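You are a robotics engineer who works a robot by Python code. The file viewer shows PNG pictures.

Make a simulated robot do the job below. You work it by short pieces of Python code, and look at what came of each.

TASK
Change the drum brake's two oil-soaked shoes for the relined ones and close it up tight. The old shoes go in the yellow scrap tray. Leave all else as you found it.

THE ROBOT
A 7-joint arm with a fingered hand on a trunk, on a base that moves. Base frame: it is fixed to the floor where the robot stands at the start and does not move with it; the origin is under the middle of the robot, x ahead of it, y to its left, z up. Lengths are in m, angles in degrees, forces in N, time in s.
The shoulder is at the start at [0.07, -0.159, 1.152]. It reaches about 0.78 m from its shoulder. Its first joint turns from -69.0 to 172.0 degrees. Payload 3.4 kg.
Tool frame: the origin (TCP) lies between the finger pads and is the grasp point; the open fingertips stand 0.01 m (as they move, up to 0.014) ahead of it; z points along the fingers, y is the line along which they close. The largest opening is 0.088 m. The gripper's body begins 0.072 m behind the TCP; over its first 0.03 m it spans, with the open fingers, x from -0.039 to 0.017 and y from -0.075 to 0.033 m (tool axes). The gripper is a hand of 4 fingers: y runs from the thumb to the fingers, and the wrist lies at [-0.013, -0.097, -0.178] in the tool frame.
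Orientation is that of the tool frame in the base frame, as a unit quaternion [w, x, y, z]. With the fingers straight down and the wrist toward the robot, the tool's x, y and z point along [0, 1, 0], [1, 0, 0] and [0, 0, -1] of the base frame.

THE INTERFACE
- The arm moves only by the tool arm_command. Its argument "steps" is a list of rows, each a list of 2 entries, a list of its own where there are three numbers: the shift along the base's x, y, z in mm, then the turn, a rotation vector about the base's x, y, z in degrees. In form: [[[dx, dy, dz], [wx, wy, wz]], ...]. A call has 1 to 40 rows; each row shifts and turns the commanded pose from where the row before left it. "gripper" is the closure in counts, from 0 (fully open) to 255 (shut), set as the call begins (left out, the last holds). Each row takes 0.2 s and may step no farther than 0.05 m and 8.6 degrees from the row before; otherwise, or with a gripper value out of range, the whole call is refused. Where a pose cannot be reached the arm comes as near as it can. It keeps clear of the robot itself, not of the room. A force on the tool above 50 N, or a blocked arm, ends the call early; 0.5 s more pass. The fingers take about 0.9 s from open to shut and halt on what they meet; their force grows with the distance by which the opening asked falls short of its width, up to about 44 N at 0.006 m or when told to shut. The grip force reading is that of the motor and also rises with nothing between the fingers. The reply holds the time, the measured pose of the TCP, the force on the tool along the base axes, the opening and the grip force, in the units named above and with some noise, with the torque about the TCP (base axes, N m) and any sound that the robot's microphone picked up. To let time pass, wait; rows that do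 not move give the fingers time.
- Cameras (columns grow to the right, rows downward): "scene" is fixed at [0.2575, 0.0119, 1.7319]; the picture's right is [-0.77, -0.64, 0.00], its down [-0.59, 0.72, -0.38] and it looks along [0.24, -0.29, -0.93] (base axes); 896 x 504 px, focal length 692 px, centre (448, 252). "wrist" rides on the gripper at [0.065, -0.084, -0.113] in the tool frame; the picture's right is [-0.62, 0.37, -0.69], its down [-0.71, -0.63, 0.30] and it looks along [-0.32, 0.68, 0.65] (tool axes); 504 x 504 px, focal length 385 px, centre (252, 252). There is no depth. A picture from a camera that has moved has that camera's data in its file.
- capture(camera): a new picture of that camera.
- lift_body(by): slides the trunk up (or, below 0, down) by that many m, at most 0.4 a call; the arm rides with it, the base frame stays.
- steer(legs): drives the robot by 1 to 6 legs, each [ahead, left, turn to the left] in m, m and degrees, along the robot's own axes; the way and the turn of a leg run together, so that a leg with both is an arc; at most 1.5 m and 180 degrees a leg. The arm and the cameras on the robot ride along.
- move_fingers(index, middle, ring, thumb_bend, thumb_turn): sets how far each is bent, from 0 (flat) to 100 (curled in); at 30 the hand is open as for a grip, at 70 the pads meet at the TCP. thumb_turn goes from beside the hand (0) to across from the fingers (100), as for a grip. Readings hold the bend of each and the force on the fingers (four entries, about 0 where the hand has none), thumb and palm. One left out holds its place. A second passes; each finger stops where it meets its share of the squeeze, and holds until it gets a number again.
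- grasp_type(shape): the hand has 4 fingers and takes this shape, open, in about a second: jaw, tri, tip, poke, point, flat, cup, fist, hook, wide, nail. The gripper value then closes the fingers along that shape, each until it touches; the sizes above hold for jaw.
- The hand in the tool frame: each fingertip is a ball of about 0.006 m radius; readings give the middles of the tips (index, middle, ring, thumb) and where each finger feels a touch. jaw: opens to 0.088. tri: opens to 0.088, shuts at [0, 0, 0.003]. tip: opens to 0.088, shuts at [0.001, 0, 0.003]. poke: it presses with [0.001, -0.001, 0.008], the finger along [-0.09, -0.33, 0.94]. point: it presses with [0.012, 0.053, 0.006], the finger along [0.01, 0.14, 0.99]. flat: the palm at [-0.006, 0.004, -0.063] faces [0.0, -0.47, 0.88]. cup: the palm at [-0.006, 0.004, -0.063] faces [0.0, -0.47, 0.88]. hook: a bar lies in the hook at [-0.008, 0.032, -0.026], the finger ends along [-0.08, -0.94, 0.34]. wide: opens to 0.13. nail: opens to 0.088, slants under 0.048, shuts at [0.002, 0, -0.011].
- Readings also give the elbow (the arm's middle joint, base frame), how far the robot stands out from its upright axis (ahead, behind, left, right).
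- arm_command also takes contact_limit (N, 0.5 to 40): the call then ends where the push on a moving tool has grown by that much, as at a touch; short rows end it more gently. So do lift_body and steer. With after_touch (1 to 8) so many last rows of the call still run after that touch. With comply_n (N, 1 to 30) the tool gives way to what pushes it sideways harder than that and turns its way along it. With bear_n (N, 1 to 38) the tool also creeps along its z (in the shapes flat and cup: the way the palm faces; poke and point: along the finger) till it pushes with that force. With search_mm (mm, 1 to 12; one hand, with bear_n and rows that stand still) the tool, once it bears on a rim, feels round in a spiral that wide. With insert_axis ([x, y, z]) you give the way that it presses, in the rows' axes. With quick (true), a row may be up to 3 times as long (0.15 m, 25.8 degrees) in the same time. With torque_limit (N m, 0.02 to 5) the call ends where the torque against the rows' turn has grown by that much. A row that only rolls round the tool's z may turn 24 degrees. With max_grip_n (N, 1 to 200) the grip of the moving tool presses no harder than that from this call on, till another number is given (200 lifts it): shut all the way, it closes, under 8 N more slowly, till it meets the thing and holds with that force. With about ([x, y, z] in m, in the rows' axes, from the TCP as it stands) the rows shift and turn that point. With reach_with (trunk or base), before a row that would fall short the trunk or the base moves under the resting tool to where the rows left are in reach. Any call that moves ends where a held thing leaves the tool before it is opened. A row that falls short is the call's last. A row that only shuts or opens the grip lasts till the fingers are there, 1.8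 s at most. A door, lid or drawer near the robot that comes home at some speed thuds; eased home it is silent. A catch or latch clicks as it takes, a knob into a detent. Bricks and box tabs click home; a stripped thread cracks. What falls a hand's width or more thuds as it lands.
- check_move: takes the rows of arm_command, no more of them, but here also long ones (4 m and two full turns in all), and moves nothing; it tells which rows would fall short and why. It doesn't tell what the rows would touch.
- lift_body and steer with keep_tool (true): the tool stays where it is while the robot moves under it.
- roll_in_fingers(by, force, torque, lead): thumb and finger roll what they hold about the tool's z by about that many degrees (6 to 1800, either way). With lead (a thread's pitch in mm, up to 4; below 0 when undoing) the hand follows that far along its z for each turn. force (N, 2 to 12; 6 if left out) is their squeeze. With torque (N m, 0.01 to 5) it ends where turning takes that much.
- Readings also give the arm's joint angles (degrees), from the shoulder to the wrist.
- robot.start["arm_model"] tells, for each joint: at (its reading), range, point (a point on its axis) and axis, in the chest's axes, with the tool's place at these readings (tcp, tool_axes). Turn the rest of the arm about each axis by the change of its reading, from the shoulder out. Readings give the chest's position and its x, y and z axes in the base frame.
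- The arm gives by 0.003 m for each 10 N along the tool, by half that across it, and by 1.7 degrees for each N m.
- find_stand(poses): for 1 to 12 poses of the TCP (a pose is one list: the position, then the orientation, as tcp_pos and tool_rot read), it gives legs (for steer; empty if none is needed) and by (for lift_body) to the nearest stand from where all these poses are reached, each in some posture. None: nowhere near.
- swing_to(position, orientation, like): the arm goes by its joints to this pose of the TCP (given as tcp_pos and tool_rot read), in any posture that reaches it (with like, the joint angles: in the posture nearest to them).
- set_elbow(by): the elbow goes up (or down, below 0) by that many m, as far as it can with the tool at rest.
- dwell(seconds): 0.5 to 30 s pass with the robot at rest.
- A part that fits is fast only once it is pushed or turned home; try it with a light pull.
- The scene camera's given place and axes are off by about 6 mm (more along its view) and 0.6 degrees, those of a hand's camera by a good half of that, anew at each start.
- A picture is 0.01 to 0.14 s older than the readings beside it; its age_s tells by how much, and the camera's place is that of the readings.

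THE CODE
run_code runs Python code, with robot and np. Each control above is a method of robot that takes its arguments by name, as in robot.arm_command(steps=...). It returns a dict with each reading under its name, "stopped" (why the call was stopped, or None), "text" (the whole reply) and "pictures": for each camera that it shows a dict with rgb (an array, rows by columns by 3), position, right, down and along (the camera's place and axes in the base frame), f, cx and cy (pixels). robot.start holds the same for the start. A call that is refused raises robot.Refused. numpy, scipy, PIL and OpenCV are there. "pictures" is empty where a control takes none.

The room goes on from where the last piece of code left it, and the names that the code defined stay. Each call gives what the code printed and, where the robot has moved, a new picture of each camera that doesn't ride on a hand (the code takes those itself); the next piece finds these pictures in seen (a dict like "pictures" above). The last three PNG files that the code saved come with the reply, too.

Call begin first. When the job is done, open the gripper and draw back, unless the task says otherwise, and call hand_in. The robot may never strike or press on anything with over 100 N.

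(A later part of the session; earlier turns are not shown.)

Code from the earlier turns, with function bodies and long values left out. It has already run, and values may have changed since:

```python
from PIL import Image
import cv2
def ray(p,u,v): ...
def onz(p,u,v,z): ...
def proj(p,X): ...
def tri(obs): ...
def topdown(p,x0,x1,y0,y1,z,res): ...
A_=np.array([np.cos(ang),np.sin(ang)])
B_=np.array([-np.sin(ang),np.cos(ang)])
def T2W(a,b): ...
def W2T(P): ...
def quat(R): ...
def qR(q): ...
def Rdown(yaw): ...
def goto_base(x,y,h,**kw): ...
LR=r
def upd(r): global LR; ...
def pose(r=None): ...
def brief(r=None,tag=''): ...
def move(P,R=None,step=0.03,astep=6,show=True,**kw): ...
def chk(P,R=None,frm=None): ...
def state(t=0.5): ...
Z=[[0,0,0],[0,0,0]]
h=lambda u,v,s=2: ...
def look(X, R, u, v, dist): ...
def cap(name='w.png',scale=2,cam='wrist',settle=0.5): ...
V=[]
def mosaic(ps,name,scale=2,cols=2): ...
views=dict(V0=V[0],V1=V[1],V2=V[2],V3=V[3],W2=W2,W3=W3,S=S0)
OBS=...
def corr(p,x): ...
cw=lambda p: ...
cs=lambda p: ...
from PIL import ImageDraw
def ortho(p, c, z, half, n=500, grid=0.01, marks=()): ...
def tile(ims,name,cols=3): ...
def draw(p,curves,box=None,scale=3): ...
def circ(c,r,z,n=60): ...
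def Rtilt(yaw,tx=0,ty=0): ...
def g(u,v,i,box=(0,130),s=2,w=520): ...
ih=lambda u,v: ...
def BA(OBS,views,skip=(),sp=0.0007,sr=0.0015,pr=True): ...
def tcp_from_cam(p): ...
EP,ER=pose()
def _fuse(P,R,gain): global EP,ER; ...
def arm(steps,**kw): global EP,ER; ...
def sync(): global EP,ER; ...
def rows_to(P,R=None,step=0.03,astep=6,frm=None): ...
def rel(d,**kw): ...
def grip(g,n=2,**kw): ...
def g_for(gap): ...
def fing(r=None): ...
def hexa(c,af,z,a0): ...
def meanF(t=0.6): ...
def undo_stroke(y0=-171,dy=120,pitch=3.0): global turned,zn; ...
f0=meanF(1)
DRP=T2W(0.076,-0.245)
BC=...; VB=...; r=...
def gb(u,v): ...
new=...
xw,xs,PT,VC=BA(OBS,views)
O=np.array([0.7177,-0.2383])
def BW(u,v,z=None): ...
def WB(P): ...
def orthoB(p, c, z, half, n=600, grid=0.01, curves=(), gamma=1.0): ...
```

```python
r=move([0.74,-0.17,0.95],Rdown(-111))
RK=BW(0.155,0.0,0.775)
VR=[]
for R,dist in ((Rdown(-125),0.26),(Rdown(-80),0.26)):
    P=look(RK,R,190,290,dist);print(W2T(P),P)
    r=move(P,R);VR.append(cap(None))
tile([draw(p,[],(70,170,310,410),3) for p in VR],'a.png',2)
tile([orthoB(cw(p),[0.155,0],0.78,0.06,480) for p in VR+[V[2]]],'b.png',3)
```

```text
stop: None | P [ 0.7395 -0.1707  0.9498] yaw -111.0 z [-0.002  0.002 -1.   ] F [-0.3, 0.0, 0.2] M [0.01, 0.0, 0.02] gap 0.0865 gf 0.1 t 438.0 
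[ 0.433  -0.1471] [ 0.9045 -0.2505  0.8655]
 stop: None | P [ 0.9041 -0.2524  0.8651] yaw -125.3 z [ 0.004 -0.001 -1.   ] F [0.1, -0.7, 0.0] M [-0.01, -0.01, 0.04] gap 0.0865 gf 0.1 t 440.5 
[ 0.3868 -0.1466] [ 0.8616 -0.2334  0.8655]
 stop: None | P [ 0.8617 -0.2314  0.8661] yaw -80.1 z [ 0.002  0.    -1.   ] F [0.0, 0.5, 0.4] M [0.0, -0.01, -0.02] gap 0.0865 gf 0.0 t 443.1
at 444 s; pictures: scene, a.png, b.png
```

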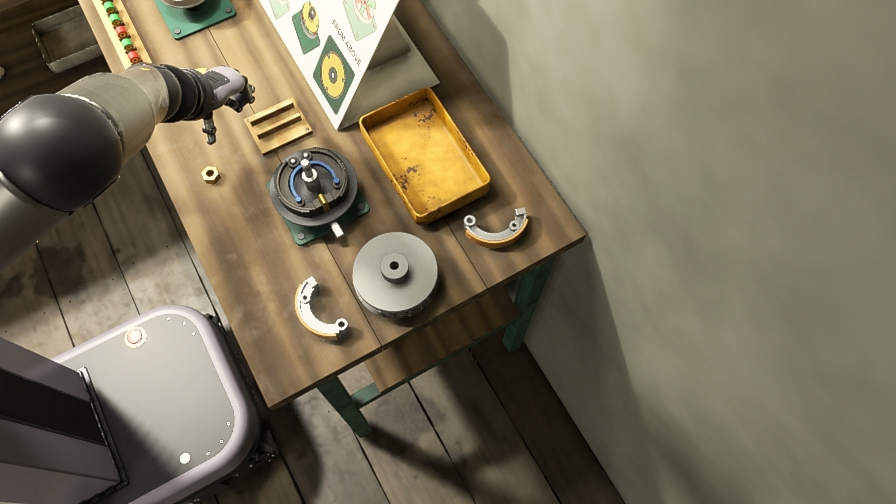

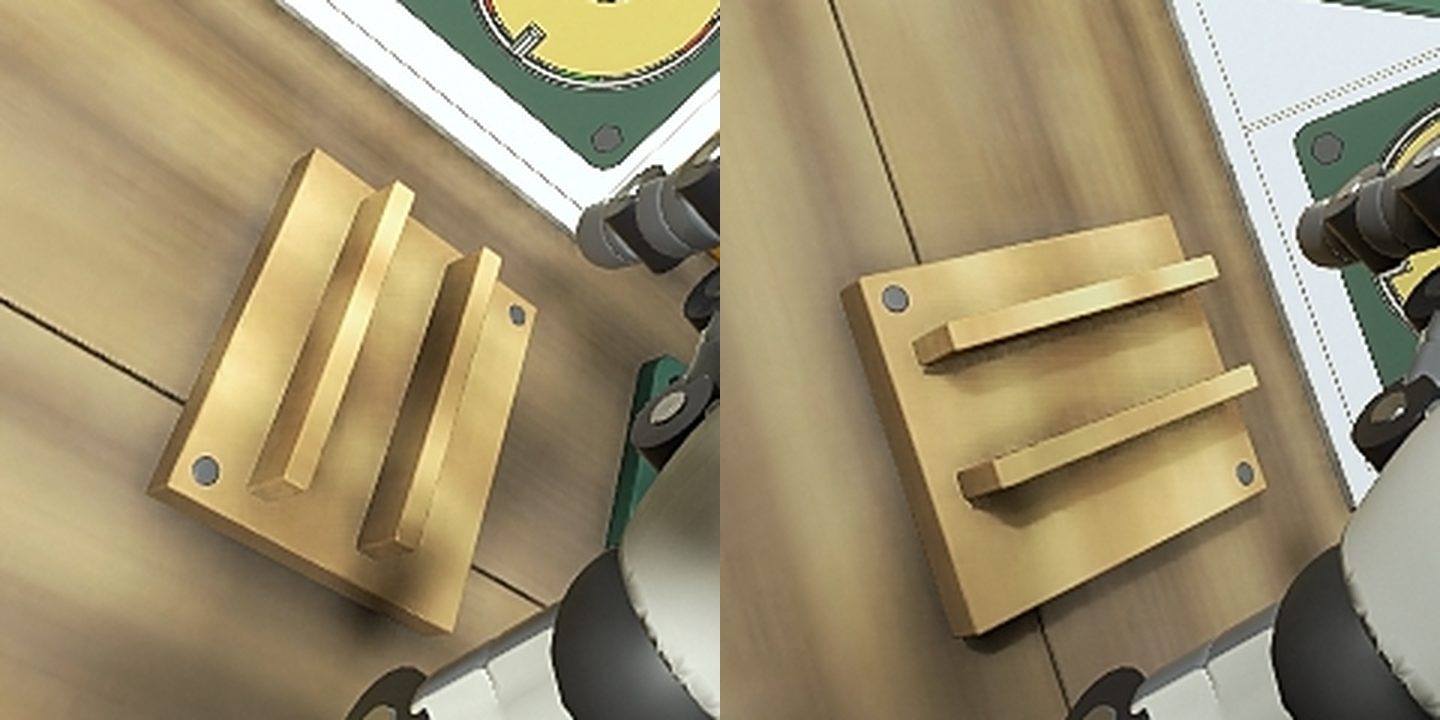

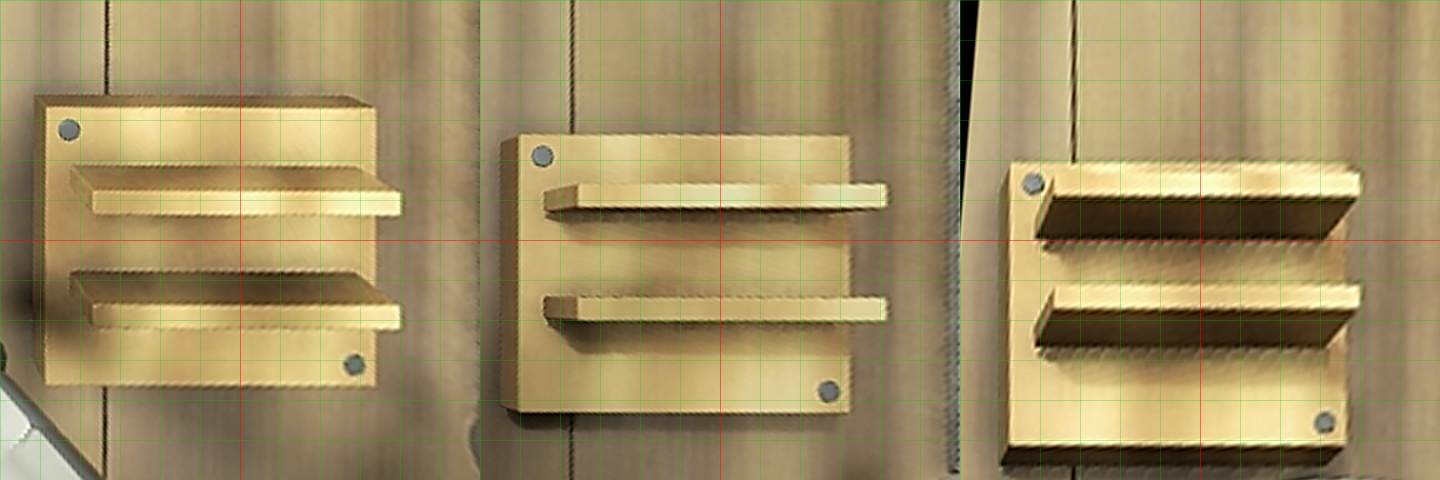

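```python
r=move([0.83,-0.2,0.93],Rdown(-111))
r=upd(robot.grasp_type(shape='tri'))
r=grip(g_for(0.079));fing()
GS=BW(-0.010,0.0)
r=move([GS[0],GS[1],0.93],Rdown(-111))
r=move([GS[0],GS[1],0.87],Rdown(-111),step=0.01,contact_limit=3)
r=move([GS[0],GS[1],0.845],Rdown(-111),step=0.004,contact_limit=3)
p1=cap(None)
r=move([GS[0],GS[1],0.826],Rdown(-111),step=0.0007,contact_limit=2);fing()
p2=cap(None)
tile([draw(cw(q),[],(100,180,360,480),3) for q in(p1,p2)],'w.png',3)
```

```text
stop: None | P [ 0.8296 -0.1996  0.9291] yaw -110.6 z [ 0.004 -0.001 -1.   ] F [0.9, 1.3, -0.4] M [0.02, 0.05, 0.0] gap 0.0865 gf 0.0 t 445.3 
   gap 0.0786 gf 0.1 ff [0.1, 0.1, 0.0, 0.0, 0.1, 0.0] tips [[0.0071, 0.0428, 0.0032], [-0.0071, 0.0454, 0.0028], [-0.0209, -0.0058, -0.0469], [-0.0001, -0.0462, 0.0017]] touch None
 stop: None | P [ 0.7102 -0.2357  0.9301] yaw -111.2 z [-0.005 -0.003 -1.   ] F [-0.4, 0.2, -1.0] M [0.03, -0.02, -0.01] gap 0.0786 gf 0.1 t 449.9 
 stop: None | P [ 0.7094 -0.2343  0.8693] yaw -111.2 z [-0.004 -0.001 -1.   ] F [-0.1, -0.1, 0.2] M [-0.02, -0.03, 0.01] gap 0.0786 gf 0.2 t 452.7 
 stop: None | P [ 0.7074 -0.2348  0.8452] yaw -111.2 z [ 0.003  0.004 -1.   ] F [0.7, -1.4, 0.3] M [-0.01, 0.0, 0.01] gap 0.0786 gf 0.1 t 454.6 
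 stop: stopped in row 20: the force on the tool changed by as much as was asked; the commanded pose now lies on the row's line, as far along as the tool got | P [ 0.7092 -0.2338  0.8344] yaw -111.2 z [ 0.003  0.004 -1.   ] F [-0.6, 0.0, 0.3] M [-0.01, 0.01, -0.01] gap 0.0787 gf 0.1 t 459.7 
   gap 0.0787 gf 0.1 ff [0.0, 0.0, 0.0, 0.0, 0.1, 0.0] tips [[0.0071, 0.0428, 0.0032], [-0.0074, 0.0457, 0.0025], [-0.0209, -0.0058, -0.0469], [-0.0001, -0.0462, 0.0017]] touch None
at 460 s; pictures: scene, w.png
```

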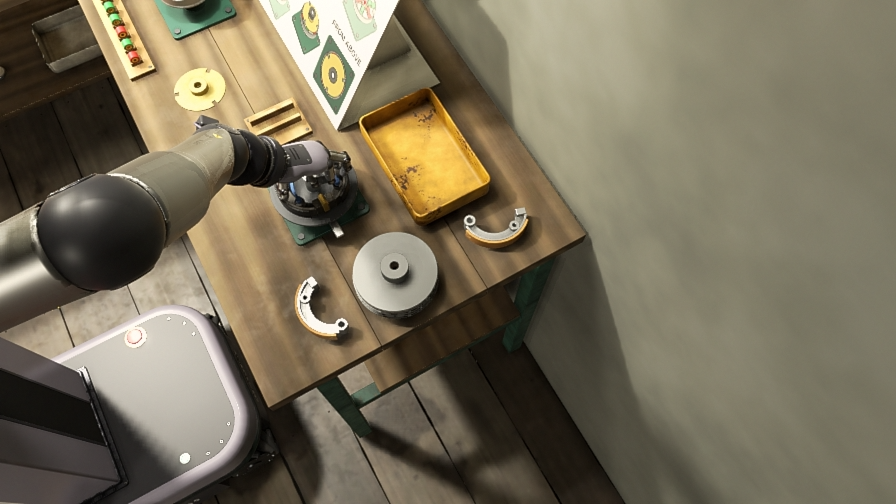

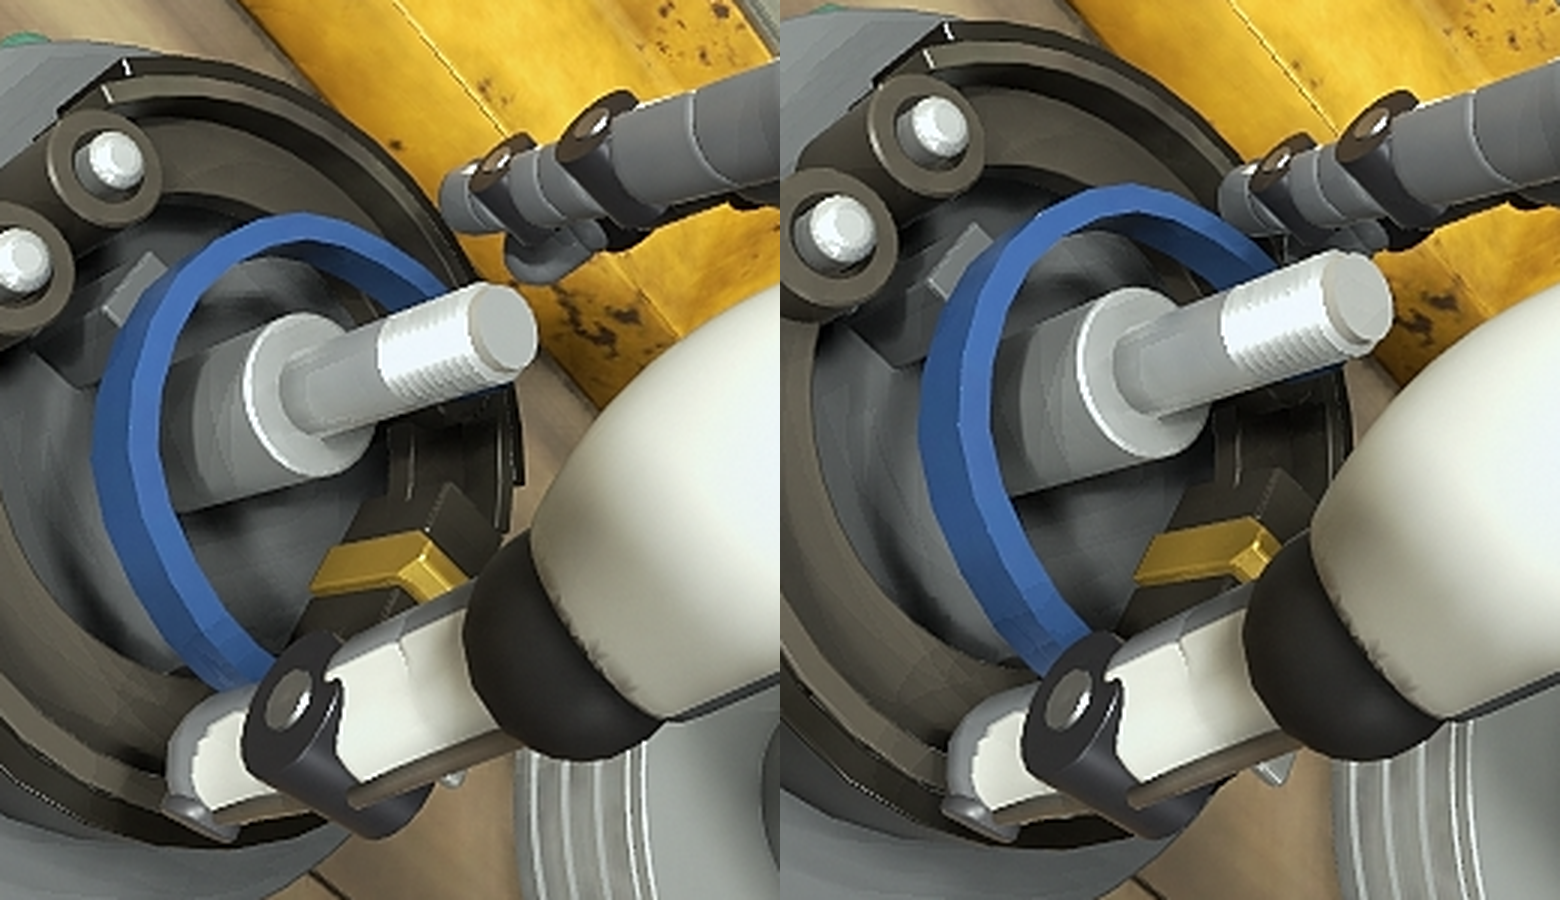

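```python
def creep(d=(0,0,-0.5),n=8,thr=0.4,show=True):
    for i in range(n):
        r=arm([[list(map(float,d)),[0,0,0]]]);ff=r['finger forces']
        if show: print(r['tcp_pos'],np.round(EP,4),ff,r.get('touch'))
        if max(ff)>thr: return True
    return False
creep()
```

```text
[0.7091, -0.2339, 0.8344] [ 0.7092 -0.2338  0.834 ] [0.0, 0.2, 0.0, 0.0, 0.0, 0.1] [None, [-0.0069, 0.0466, 0.0097], None, None]
[0.709, -0.2338, 0.8343] [ 0.7091 -0.2338  0.8338] [0.1, 0.9, 0.0, 0.0, 0.0, 0.0] [None, [-0.0054, 0.0474, 0.0097], None, None]
at 461 s; pictures: scene
```

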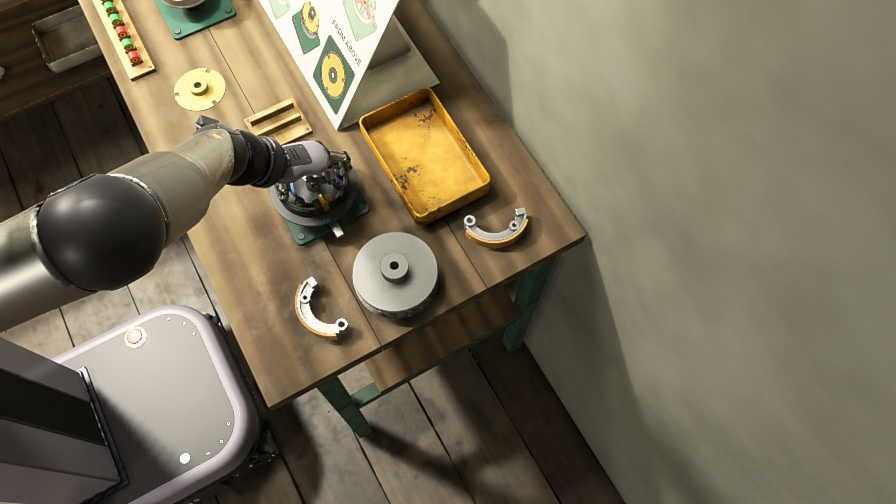

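```python
r=arm([[[0,0,0.5],[0,0,0]]])
r=grip(g_for(0.071));fing()
creep((0,0,-0.5),3)
f0=meanF(1)
r=grip(255,n=4,max_grip_n=8);r=state(1.0);print(meanF()-f0);fing();brief()
pS0=cap(None);SPR_TCP0=EP.copy();SPR_R0=ER.copy()
tile([draw(cw(q),[],(100,180,360,480),3) for q in(pS0,)],'w.png',3)
```

```text
gap 0.0726 gf 0.1 ff [0.0, 1.0, 0.0, 0.0, 0.0, 0.1] tips [[0.0075, 0.0413, 0.0047], [-0.0079, 0.0411, 0.0028], [-0.0209, -0.0058, -0.0469], [-0.0003, -0.0421, 0.0015]] touch [None, [-0.0109, 0.0413, 0.0102], None, None]
[0.7092, -0.2334, 0.8341] [ 0.7091 -0.2337  0.8339] [0.0, 1.1, 0.0, 0.0, 0.1, 0.1] [None, [-0.0111, 0.0424, 0.0093], None, None]
[-0.4  -0.98 -0.93]
   gap 0.0628 gf 8.0 ff [4.3, 4.1, 0.0, 0.0, 8.3, 0.0] tips [[0.007, 0.0364, 0.0043], [-0.0073, 0.0376, 0.0034], [-0.0211, -0.0041, -0.0554], [0.0006, -0.0368, 0.0027]] touch [[0.0063, 0.0334, 0.0039], [-0.0071, 0.0336, 0.0032], None, [-0.0001, -0.0327, 0.0034]]
 stop: None | P [ 0.7087 -0.2345  0.8324] yaw -111.2 z [ 0.004  0.001 -1.   ] F [0.9, -0.2, 0.7] M [0.0, -0.01, 0.0] gap 0.0628 gf 8.0 t 468.2
at 469 s; pictures: scene, w.png
```

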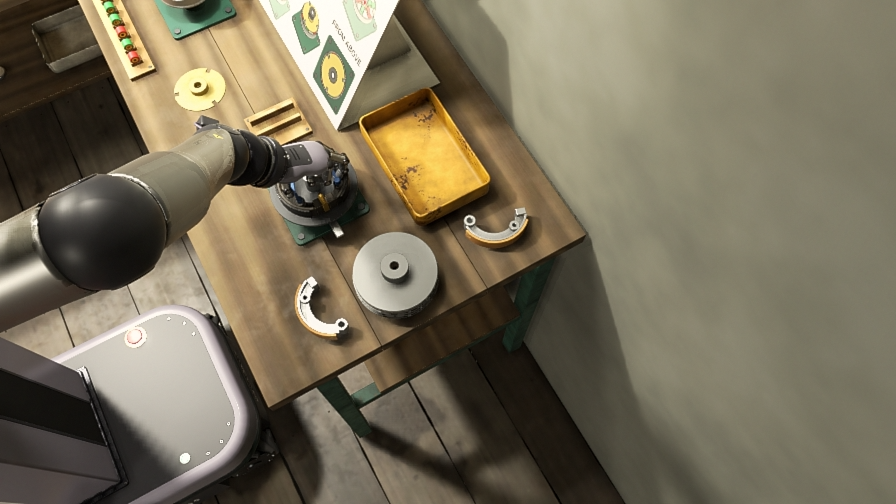

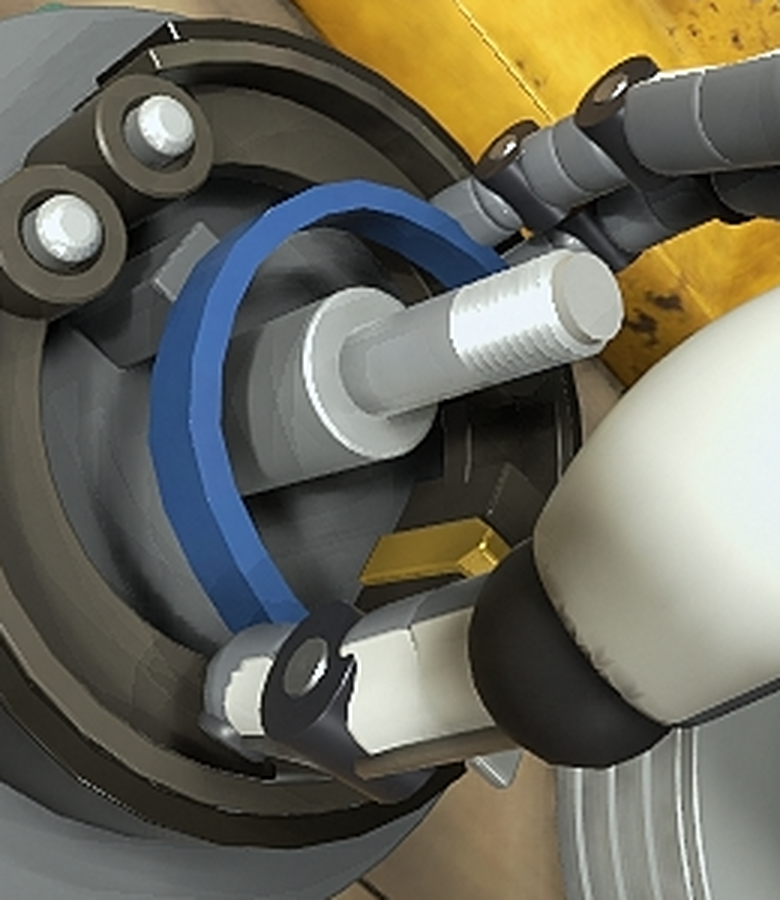

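```python
r=arm([Z],max_grip_n=12)
ims=[]
for i in range(6):
    r=arm([[[0,0,1.0],[0,0,0]]]);f=meanF()-f0;print(i+1,f,LR['finger forces'],LR['finger_gap'],LR.get('touch'))
    if i in(2,5): ims.append(cap(None,settle=0))
    if f[2]<-6: break
tile([draw(cw(q),[],(100,180,360,480),3) for q in ims],'w.png',3)
```

```text
1 [-1.36 -1.39 -1.48] [6.2, 5.7, 0.0, 0.1, 11.8, 0.0] 0.0612 [[0.0057, 0.0333, 0.003], [-0.0067, 0.0337, 0.0031], None, [-0.0009, -0.0335, 0.0036]]
2 [-1.3  -1.48 -1.33] [6.3, 5.8, 0.0, 0.0, 12.0, 0.0] 0.0613 [[0.0068, 0.0325, 0.0028], [-0.0067, 0.0341, 0.003], None, [-0.0003, -0.0331, 0.003]]
3 [-0.89 -1.31 -2.07] [6.4, 5.6, 0.0, 0.1, 12.1, 0.0] 0.0619 [[0.0058, 0.0334, 0.004], [-0.0054, 0.0337, 0.0046], None, [-0.0003, -0.0335, 0.0033]]
4 [-1.09 -1.02 -2.3 ] [6.6, 5.9, 0.0, 0.0, 12.3, 0.0] 0.0618 [[0.0057, 0.0329, 0.0032], [-0.0067, 0.0339, 0.0034], None, [0.0006, -0.033, 0.003]]
5 [-1.11 -1.28 -2.  ] [6.5, 5.9, 0.0, 0.0, 12.0, 0.1] 0.0619 [[0.006, 0.0335, 0.0033], [-0.0068, 0.0341, 0.0033], None, [-0.0001, -0.0332, 0.0035]]
6 [-1.02 -1.05 -1.89] [6.7, 5.9, 0.0, 0.0, 12.0, 0.0] 0.0619 [[0.0054, 0.0326, 0.0031], [-0.0072, 0.0334, 0.0032], None, [0.0001, -0.033, 0.0034]]
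at 476 s; pictures: scene, w.png
```

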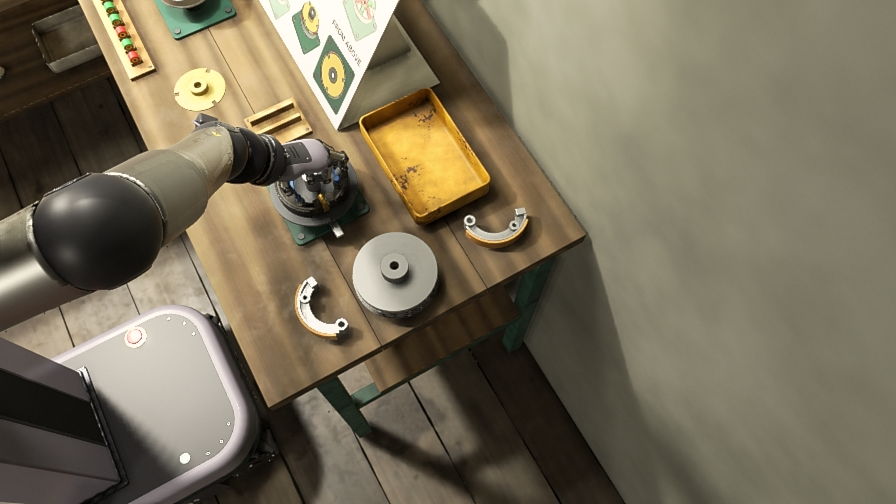

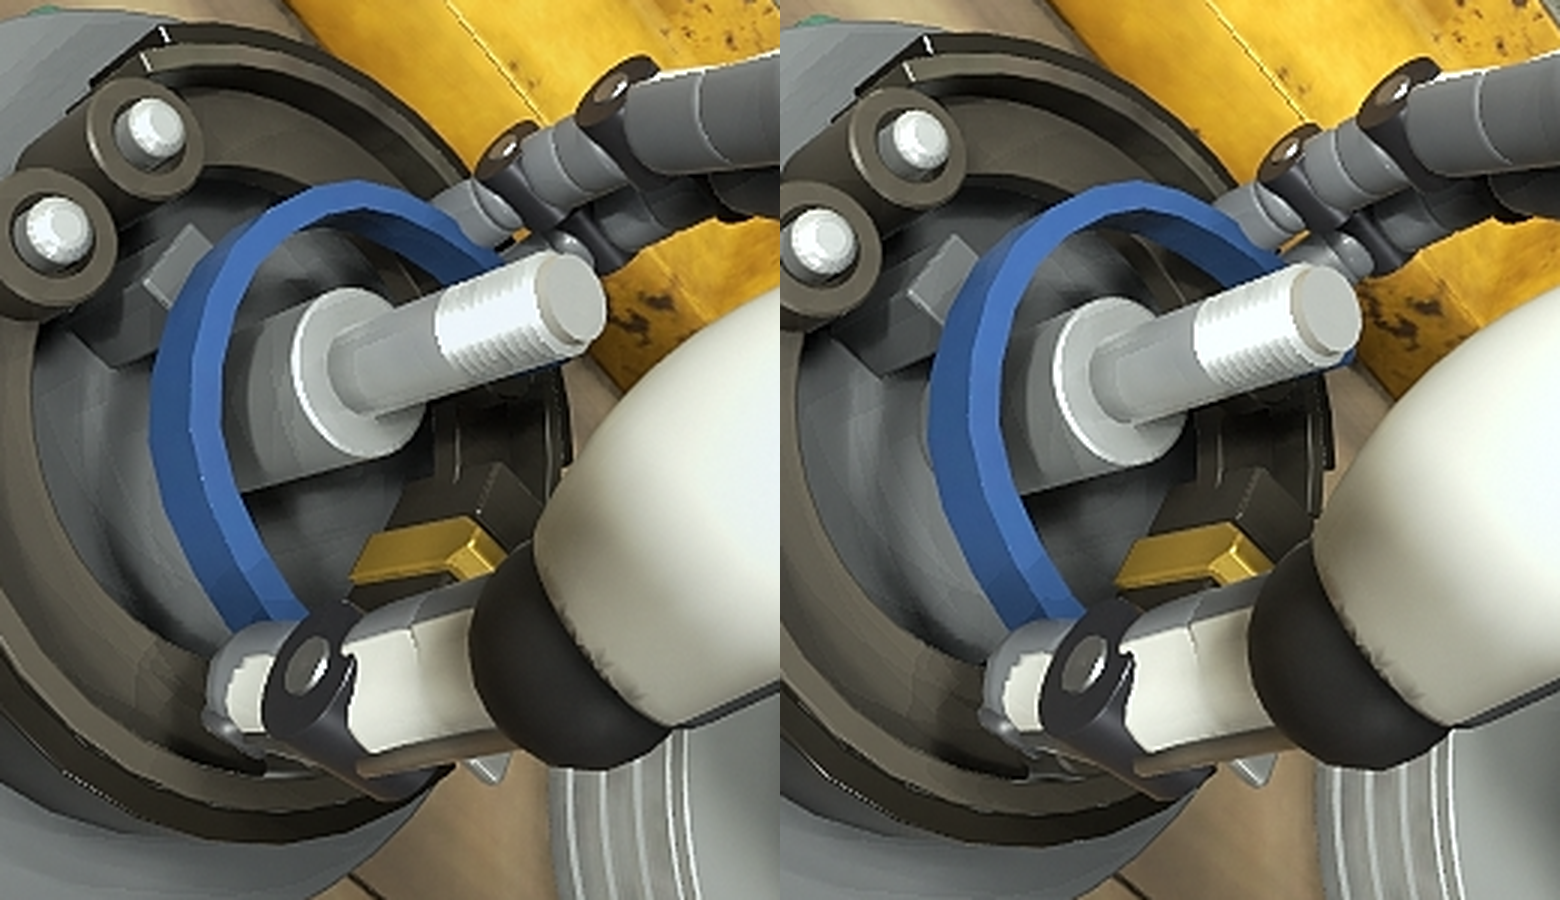

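```python
ims=[]
for i in range(6):
    r=arm([[[0,0,1.0],[0,0,0]]]*2);f=meanF()-f0;print(i+1,f,LR['finger forces'],LR['finger_gap'])
    if i in(2,5): ims.append(cap(None,settle=0))
    if f[2]<-6: break
pS1=ims[-1]
tile([draw(cw(q),[],(60,180,360,480),2) for q in ims],'w.png',3)
```

```text
1 [-1.12 -1.58 -1.51] [6.1, 5.7, 0.0, 0.0, 12.0, 0.0] 0.0619
2 [-0.92 -1.45 -1.51] [6.1, 6.0, 0.1, 0.1, 12.2, 0.0] 0.0615
3 [-1.1  -1.13 -1.71] [6.1, 5.9, 0.0, 0.1, 12.2, 0.1] 0.0615
4 [-1.13 -1.12 -1.9 ] [6.6, 6.1, 0.0, 0.1, 12.3, 0.0] 0.0615
5 [-1.14 -1.07 -2.06] [6.6, 6.1, 0.1, 0.0, 12.3, 0.0] 0.0615
6 [-1.26 -1.23 -2.2 ] [6.6, 6.0, 0.0, 0.1, 12.2, 0.0] 0.0615
at 484 s; pictures: scene, w.png
```

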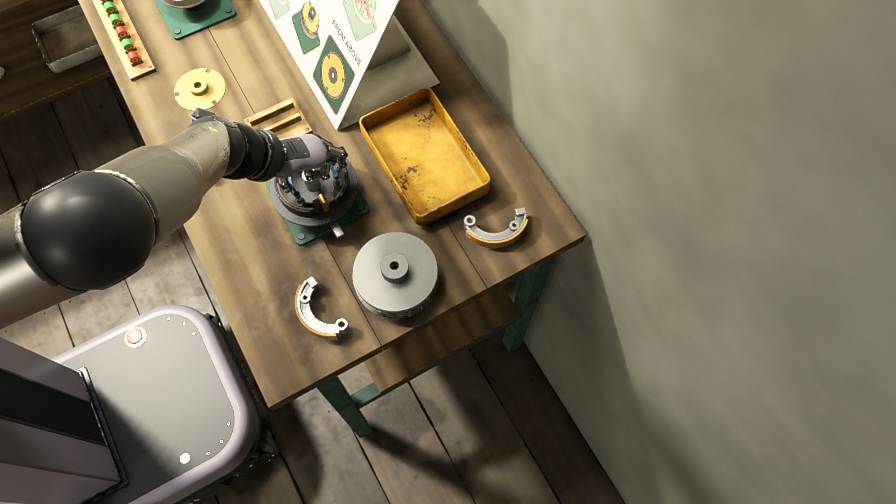

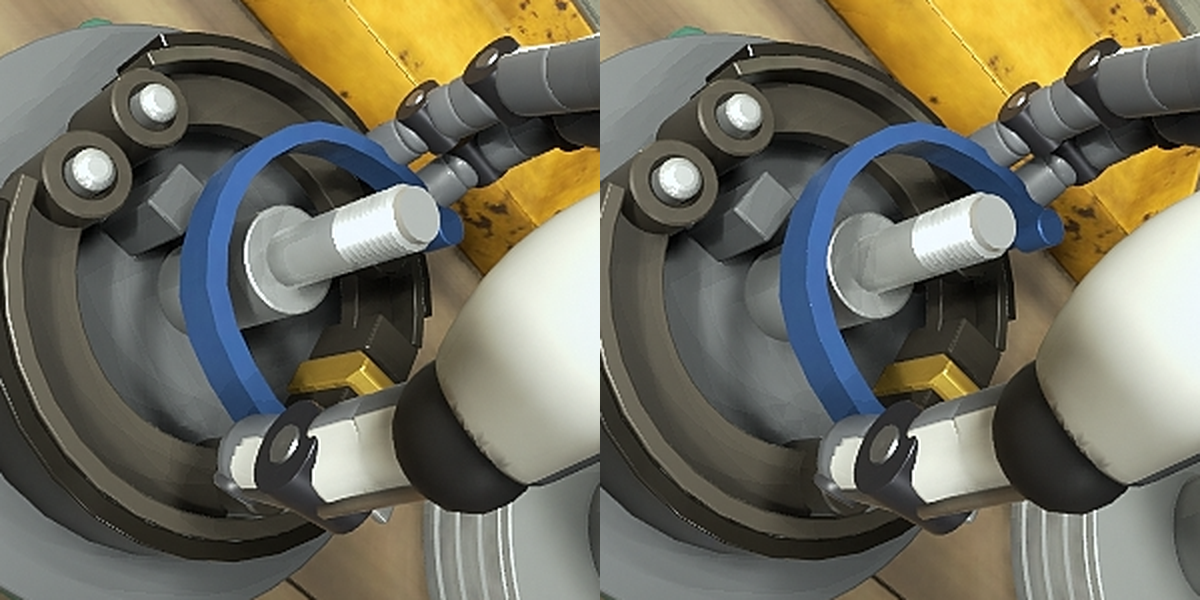

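```python
r=rel([0,0,20],step=0.002,contact_limit=3)
pS2=cap(None)
r=rel([0,0,45],step=0.006)
pS3=cap(None);sc=robot.capture(camera='scene')['pictures']['scene']
print(meanF()-f0)
tile([draw(cw(q),[],(60,180,360,480),2) for q in (pS2,pS3)]+[draw(sc,[],(240,90,390,240),4)],'w.png',3)
```

```text
stop: None | P [ 0.7083 -0.2336  0.8696] yaw -111.2 z [ 0.005  0.003 -1.   ] F [-0.2, 0.0, -0.4] M [-0.02, -0.02, -0.05] gap 0.0615 gf 12.1 t 486.3 
 stop: None | P [ 0.7091 -0.2348  0.9166] yaw -111.3 z [ 0.004  0.001 -1.   ] F [-0.6, -0.2, -0.7] M [-0.01, 0.01, 0.03] gap 0.0614 gf 11.6 t 488.9 
[-1.51 -1.52 -2.07]
at 490 s; pictures: scene, w.png
```

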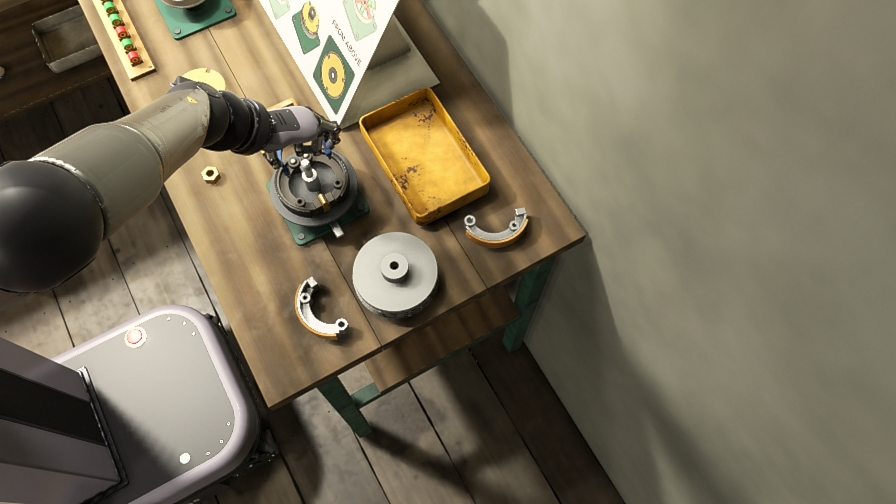

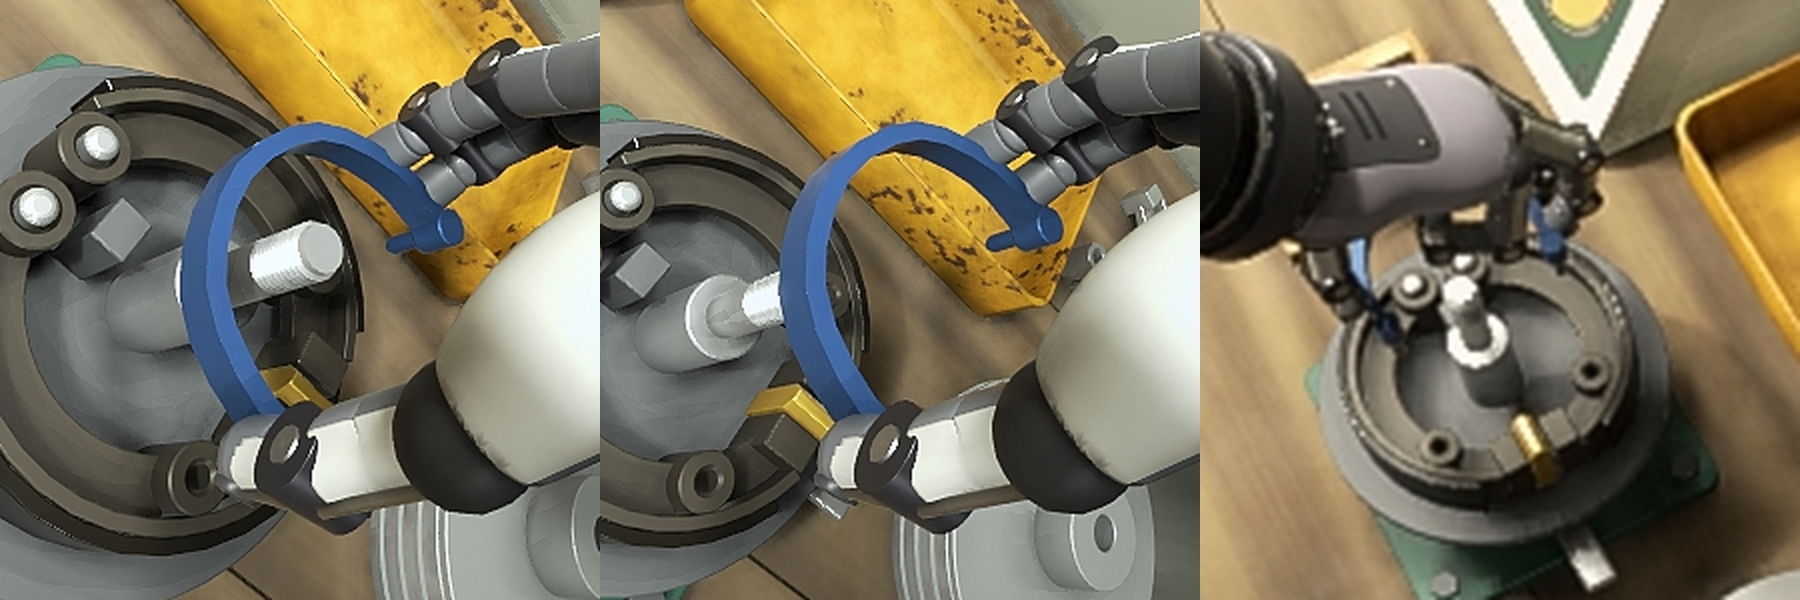

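```python
print(WB(SPR_TCP0),WB(EP))
RS=BW(0.143,-0.004)
r=move([RS[0],RS[1],0.915],None,step=0.02)
r=move([RS[0],RS[1],0.82],None,step=0.012)
p1=cap(None)
rail=lambda u:np.array([BW(u+a,b,0.784) for a,b in((-.003,-.0385),(.003,-.0385),(.003,.0375),(-.003,.0375),(-.003,-.0385))])
r=move([RS[0],RS[1],0.803],None,step=0.002,contact_limit=2.5)
p2=cap(None);print(WB(EP))
tile([draw(cw(q),[rail(0.137),rail(0.165)],(100,180,360,480),3) for q in (p1,p2)],'w.png',3)
```

```text
[-0.0097  0.0012] [-0.01    0.0005]
 stop: None | P [ 0.8494 -0.2937  0.9149] yaw -111.2 z [ 0.005  0.003 -1.   ] F [-0.6, 0.0, -1.2] M [0.04, 0.0, -0.05] gap 0.0613 gf 11.7 t 493.0 
 stop: None | P [ 0.8499 -0.2933  0.8197] yaw -111.2 z [ 0.004  0.001 -1.   ] F [0.4, -0.5, 0.1] M [0.0, -0.02, -0.03] gap 0.0614 gf 12.3 t 495.1 
 stop: None | P [ 0.8486 -0.293   0.8032] yaw -111.3 z [ 0.005  0.003 -1.   ] F [-0.1, -0.3, -0.7] M [0.03, 0.01, -0.02] gap 0.0611 gf 11.9 t 497.8 
[ 0.1426 -0.004 ]
at 498 s; pictures: scene, w.png
```

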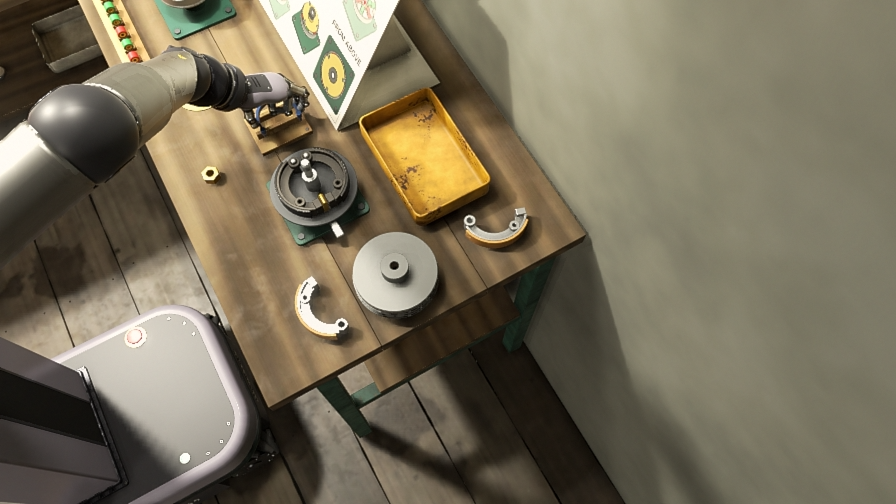

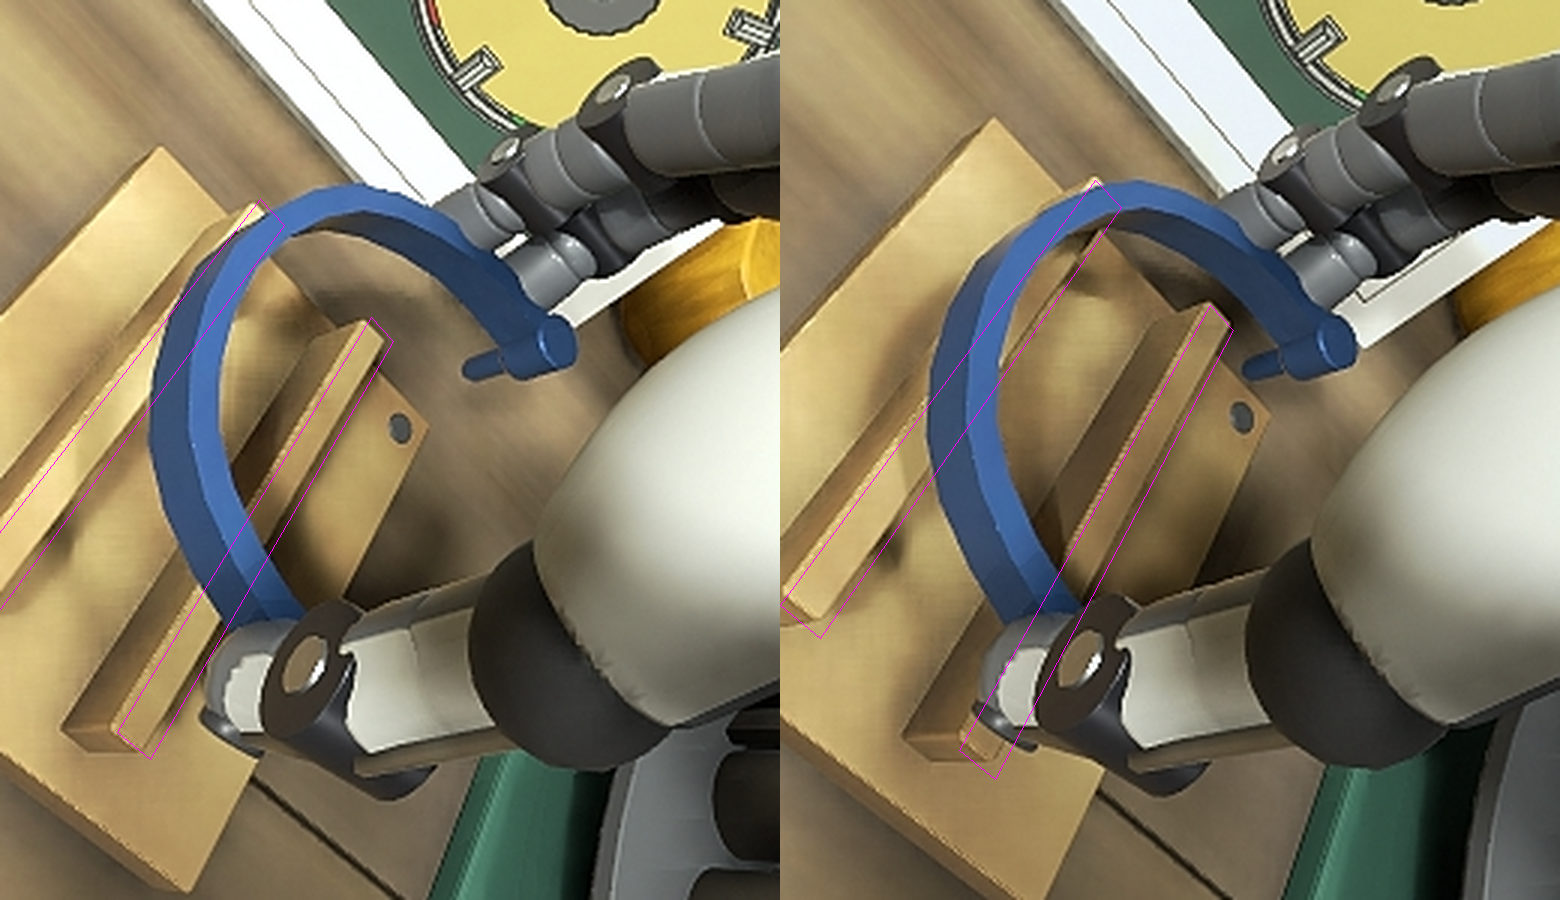

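```python
f0=meanF(1)
r=rel([0,0,-16],step=0.0006,contact_limit=2);fing()
print(meanF()-f0)
p2=cap(None);print(WB(EP),EP)
tile([draw(cw(q),[],(100,180,360,480),3) for q in (p2,)],'w.png',3)
```

```text
stop: stopped in row 18: the force on the tool changed by as much as was asked; the commanded pose now lies on the row's line, as far along as the tool got | P [ 0.8494 -0.2932  0.7945] yaw -111.2 z [ 0.005  0.003 -1.   ] F [-0.4, -1.5, -1.4] M [0.01, 0.01, 0.02] gap 0.061 gf 12.3 t 503.5 
   gap 0.061 gf 12.3 ff [6.3, 5.9, 0.1, 0.0, 12.3, 0.0] tips [[0.0077, 0.036, 0.0027], [-0.0067, 0.0368, 0.0029], [-0.0211, -0.0041, -0.0554], [0.0001, -0.0368, 0.0021]] touch [[0.0065, 0.0328, 0.0025], [-0.0065, 0.0348, 0.003], None, [-0.0002, -0.0326, 0.0026]]
[ 0.03 -0.11  0.13]
[ 0.1426 -0.0041] [ 0.8494 -0.2932  0.7945]
at 505 s; pictures: scene, w.png
```

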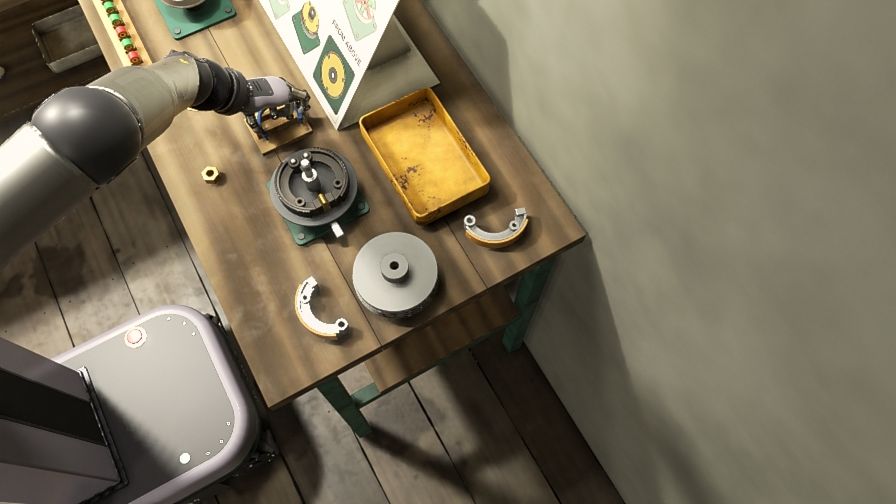

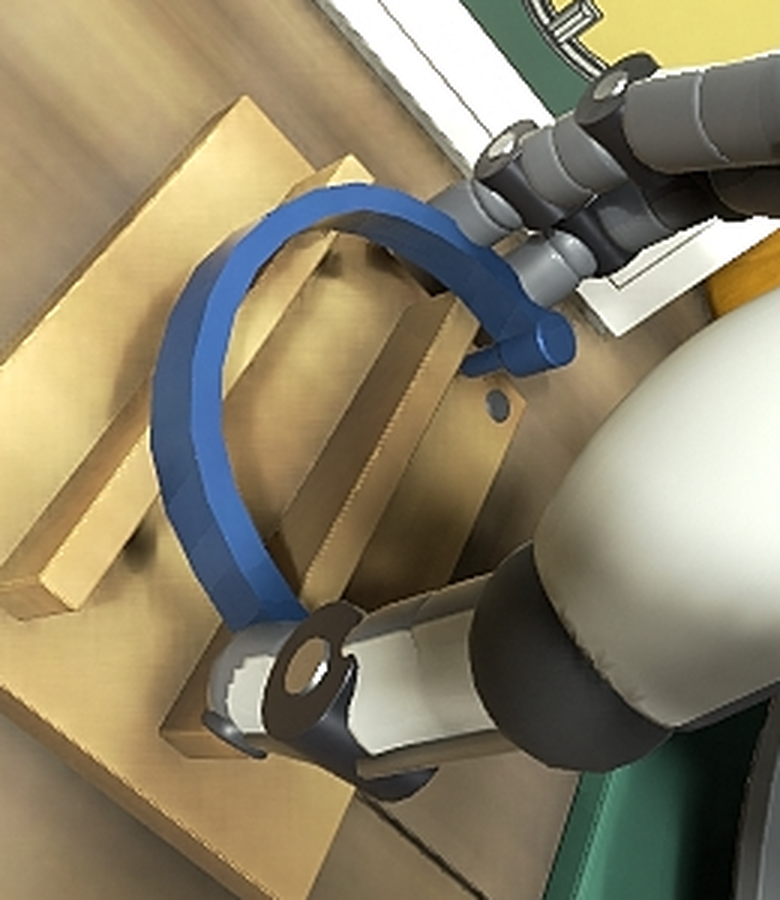

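```python
r=arm([[[0,0,-0.8],[0,0,0]]]);print(meanF()-f0)
pSR0=cap(None);SPR_RACK=EP.copy()
r=grip(g_for(0.078));fing()
pSR1=cap(None)
r=rel([0,0,25],step=0.004)
pSR2=cap(None)
r=rel([0,0,110])
r=upd(robot.grasp_type(shape='tip'))
VB2=[]
for R,dist in ((Rdown(-140),0.26),(Rtilt(-100,30,8),0.23)):
    P=look(BC,R,130,250,dist)
    r=move(P,R)
    VB2.append(cap(None))
tile([draw(cw(q),[],(100,180,360,480),2) for q in (pSR0,pSR1,pSR2)],'w.png',3)
tile([draw(p,[],(0,120,260,380),3) for p in VB2],'a.png',2)
```

```text
[0.12 0.35 1.55]
   gap 0.077 gf 0.0 ff [0.1, 0.0, 0.1, 0.0, 0.0, 0.1] tips [[0.0064, 0.0451, 0.0029], [-0.0073, 0.045, 0.0024], [-0.0209, -0.0054, -0.0467], [0.0001, -0.046, 0.0021]] touch None
 stop: None | P [ 0.8483 -0.2945  0.8188] yaw -111.2 z [ 0.004  0.001 -1.   ] F [0.2, 0.0, -0.1] M [-0.03, -0.01, -0.03] gap 0.077 gf 0.2 t 510.4 
 stop: None | P [ 0.8487 -0.2947  0.929 ] yaw -111.2 z [ 0.004  0.001 -1.   ] F [-0.5, 1.4, -0.2] M [0.01, -0.05, 0.0] gap 0.077 gf 0.0 t 512.3 
 stop: None | P [ 0.7391 -0.1723  0.9232] yaw -140.1 z [-0.001  0.003 -1.   ] F [0.0, -0.3, 0.8] M [0.05, -0.01, 0.01] gap 0.0875 gf 0.1 t 515.2 
 stop: None | P [ 0.6679 -0.2316  0.9011] yaw -97.6 z [ 0.221  0.47  -0.855] F [0.1, -0.1, -0.2] M [0.02, 0.01, 0.0] gap 0.0875 gf 0.1 t 518.1
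at 519 s; pictures: scene, w.png, a.png
```

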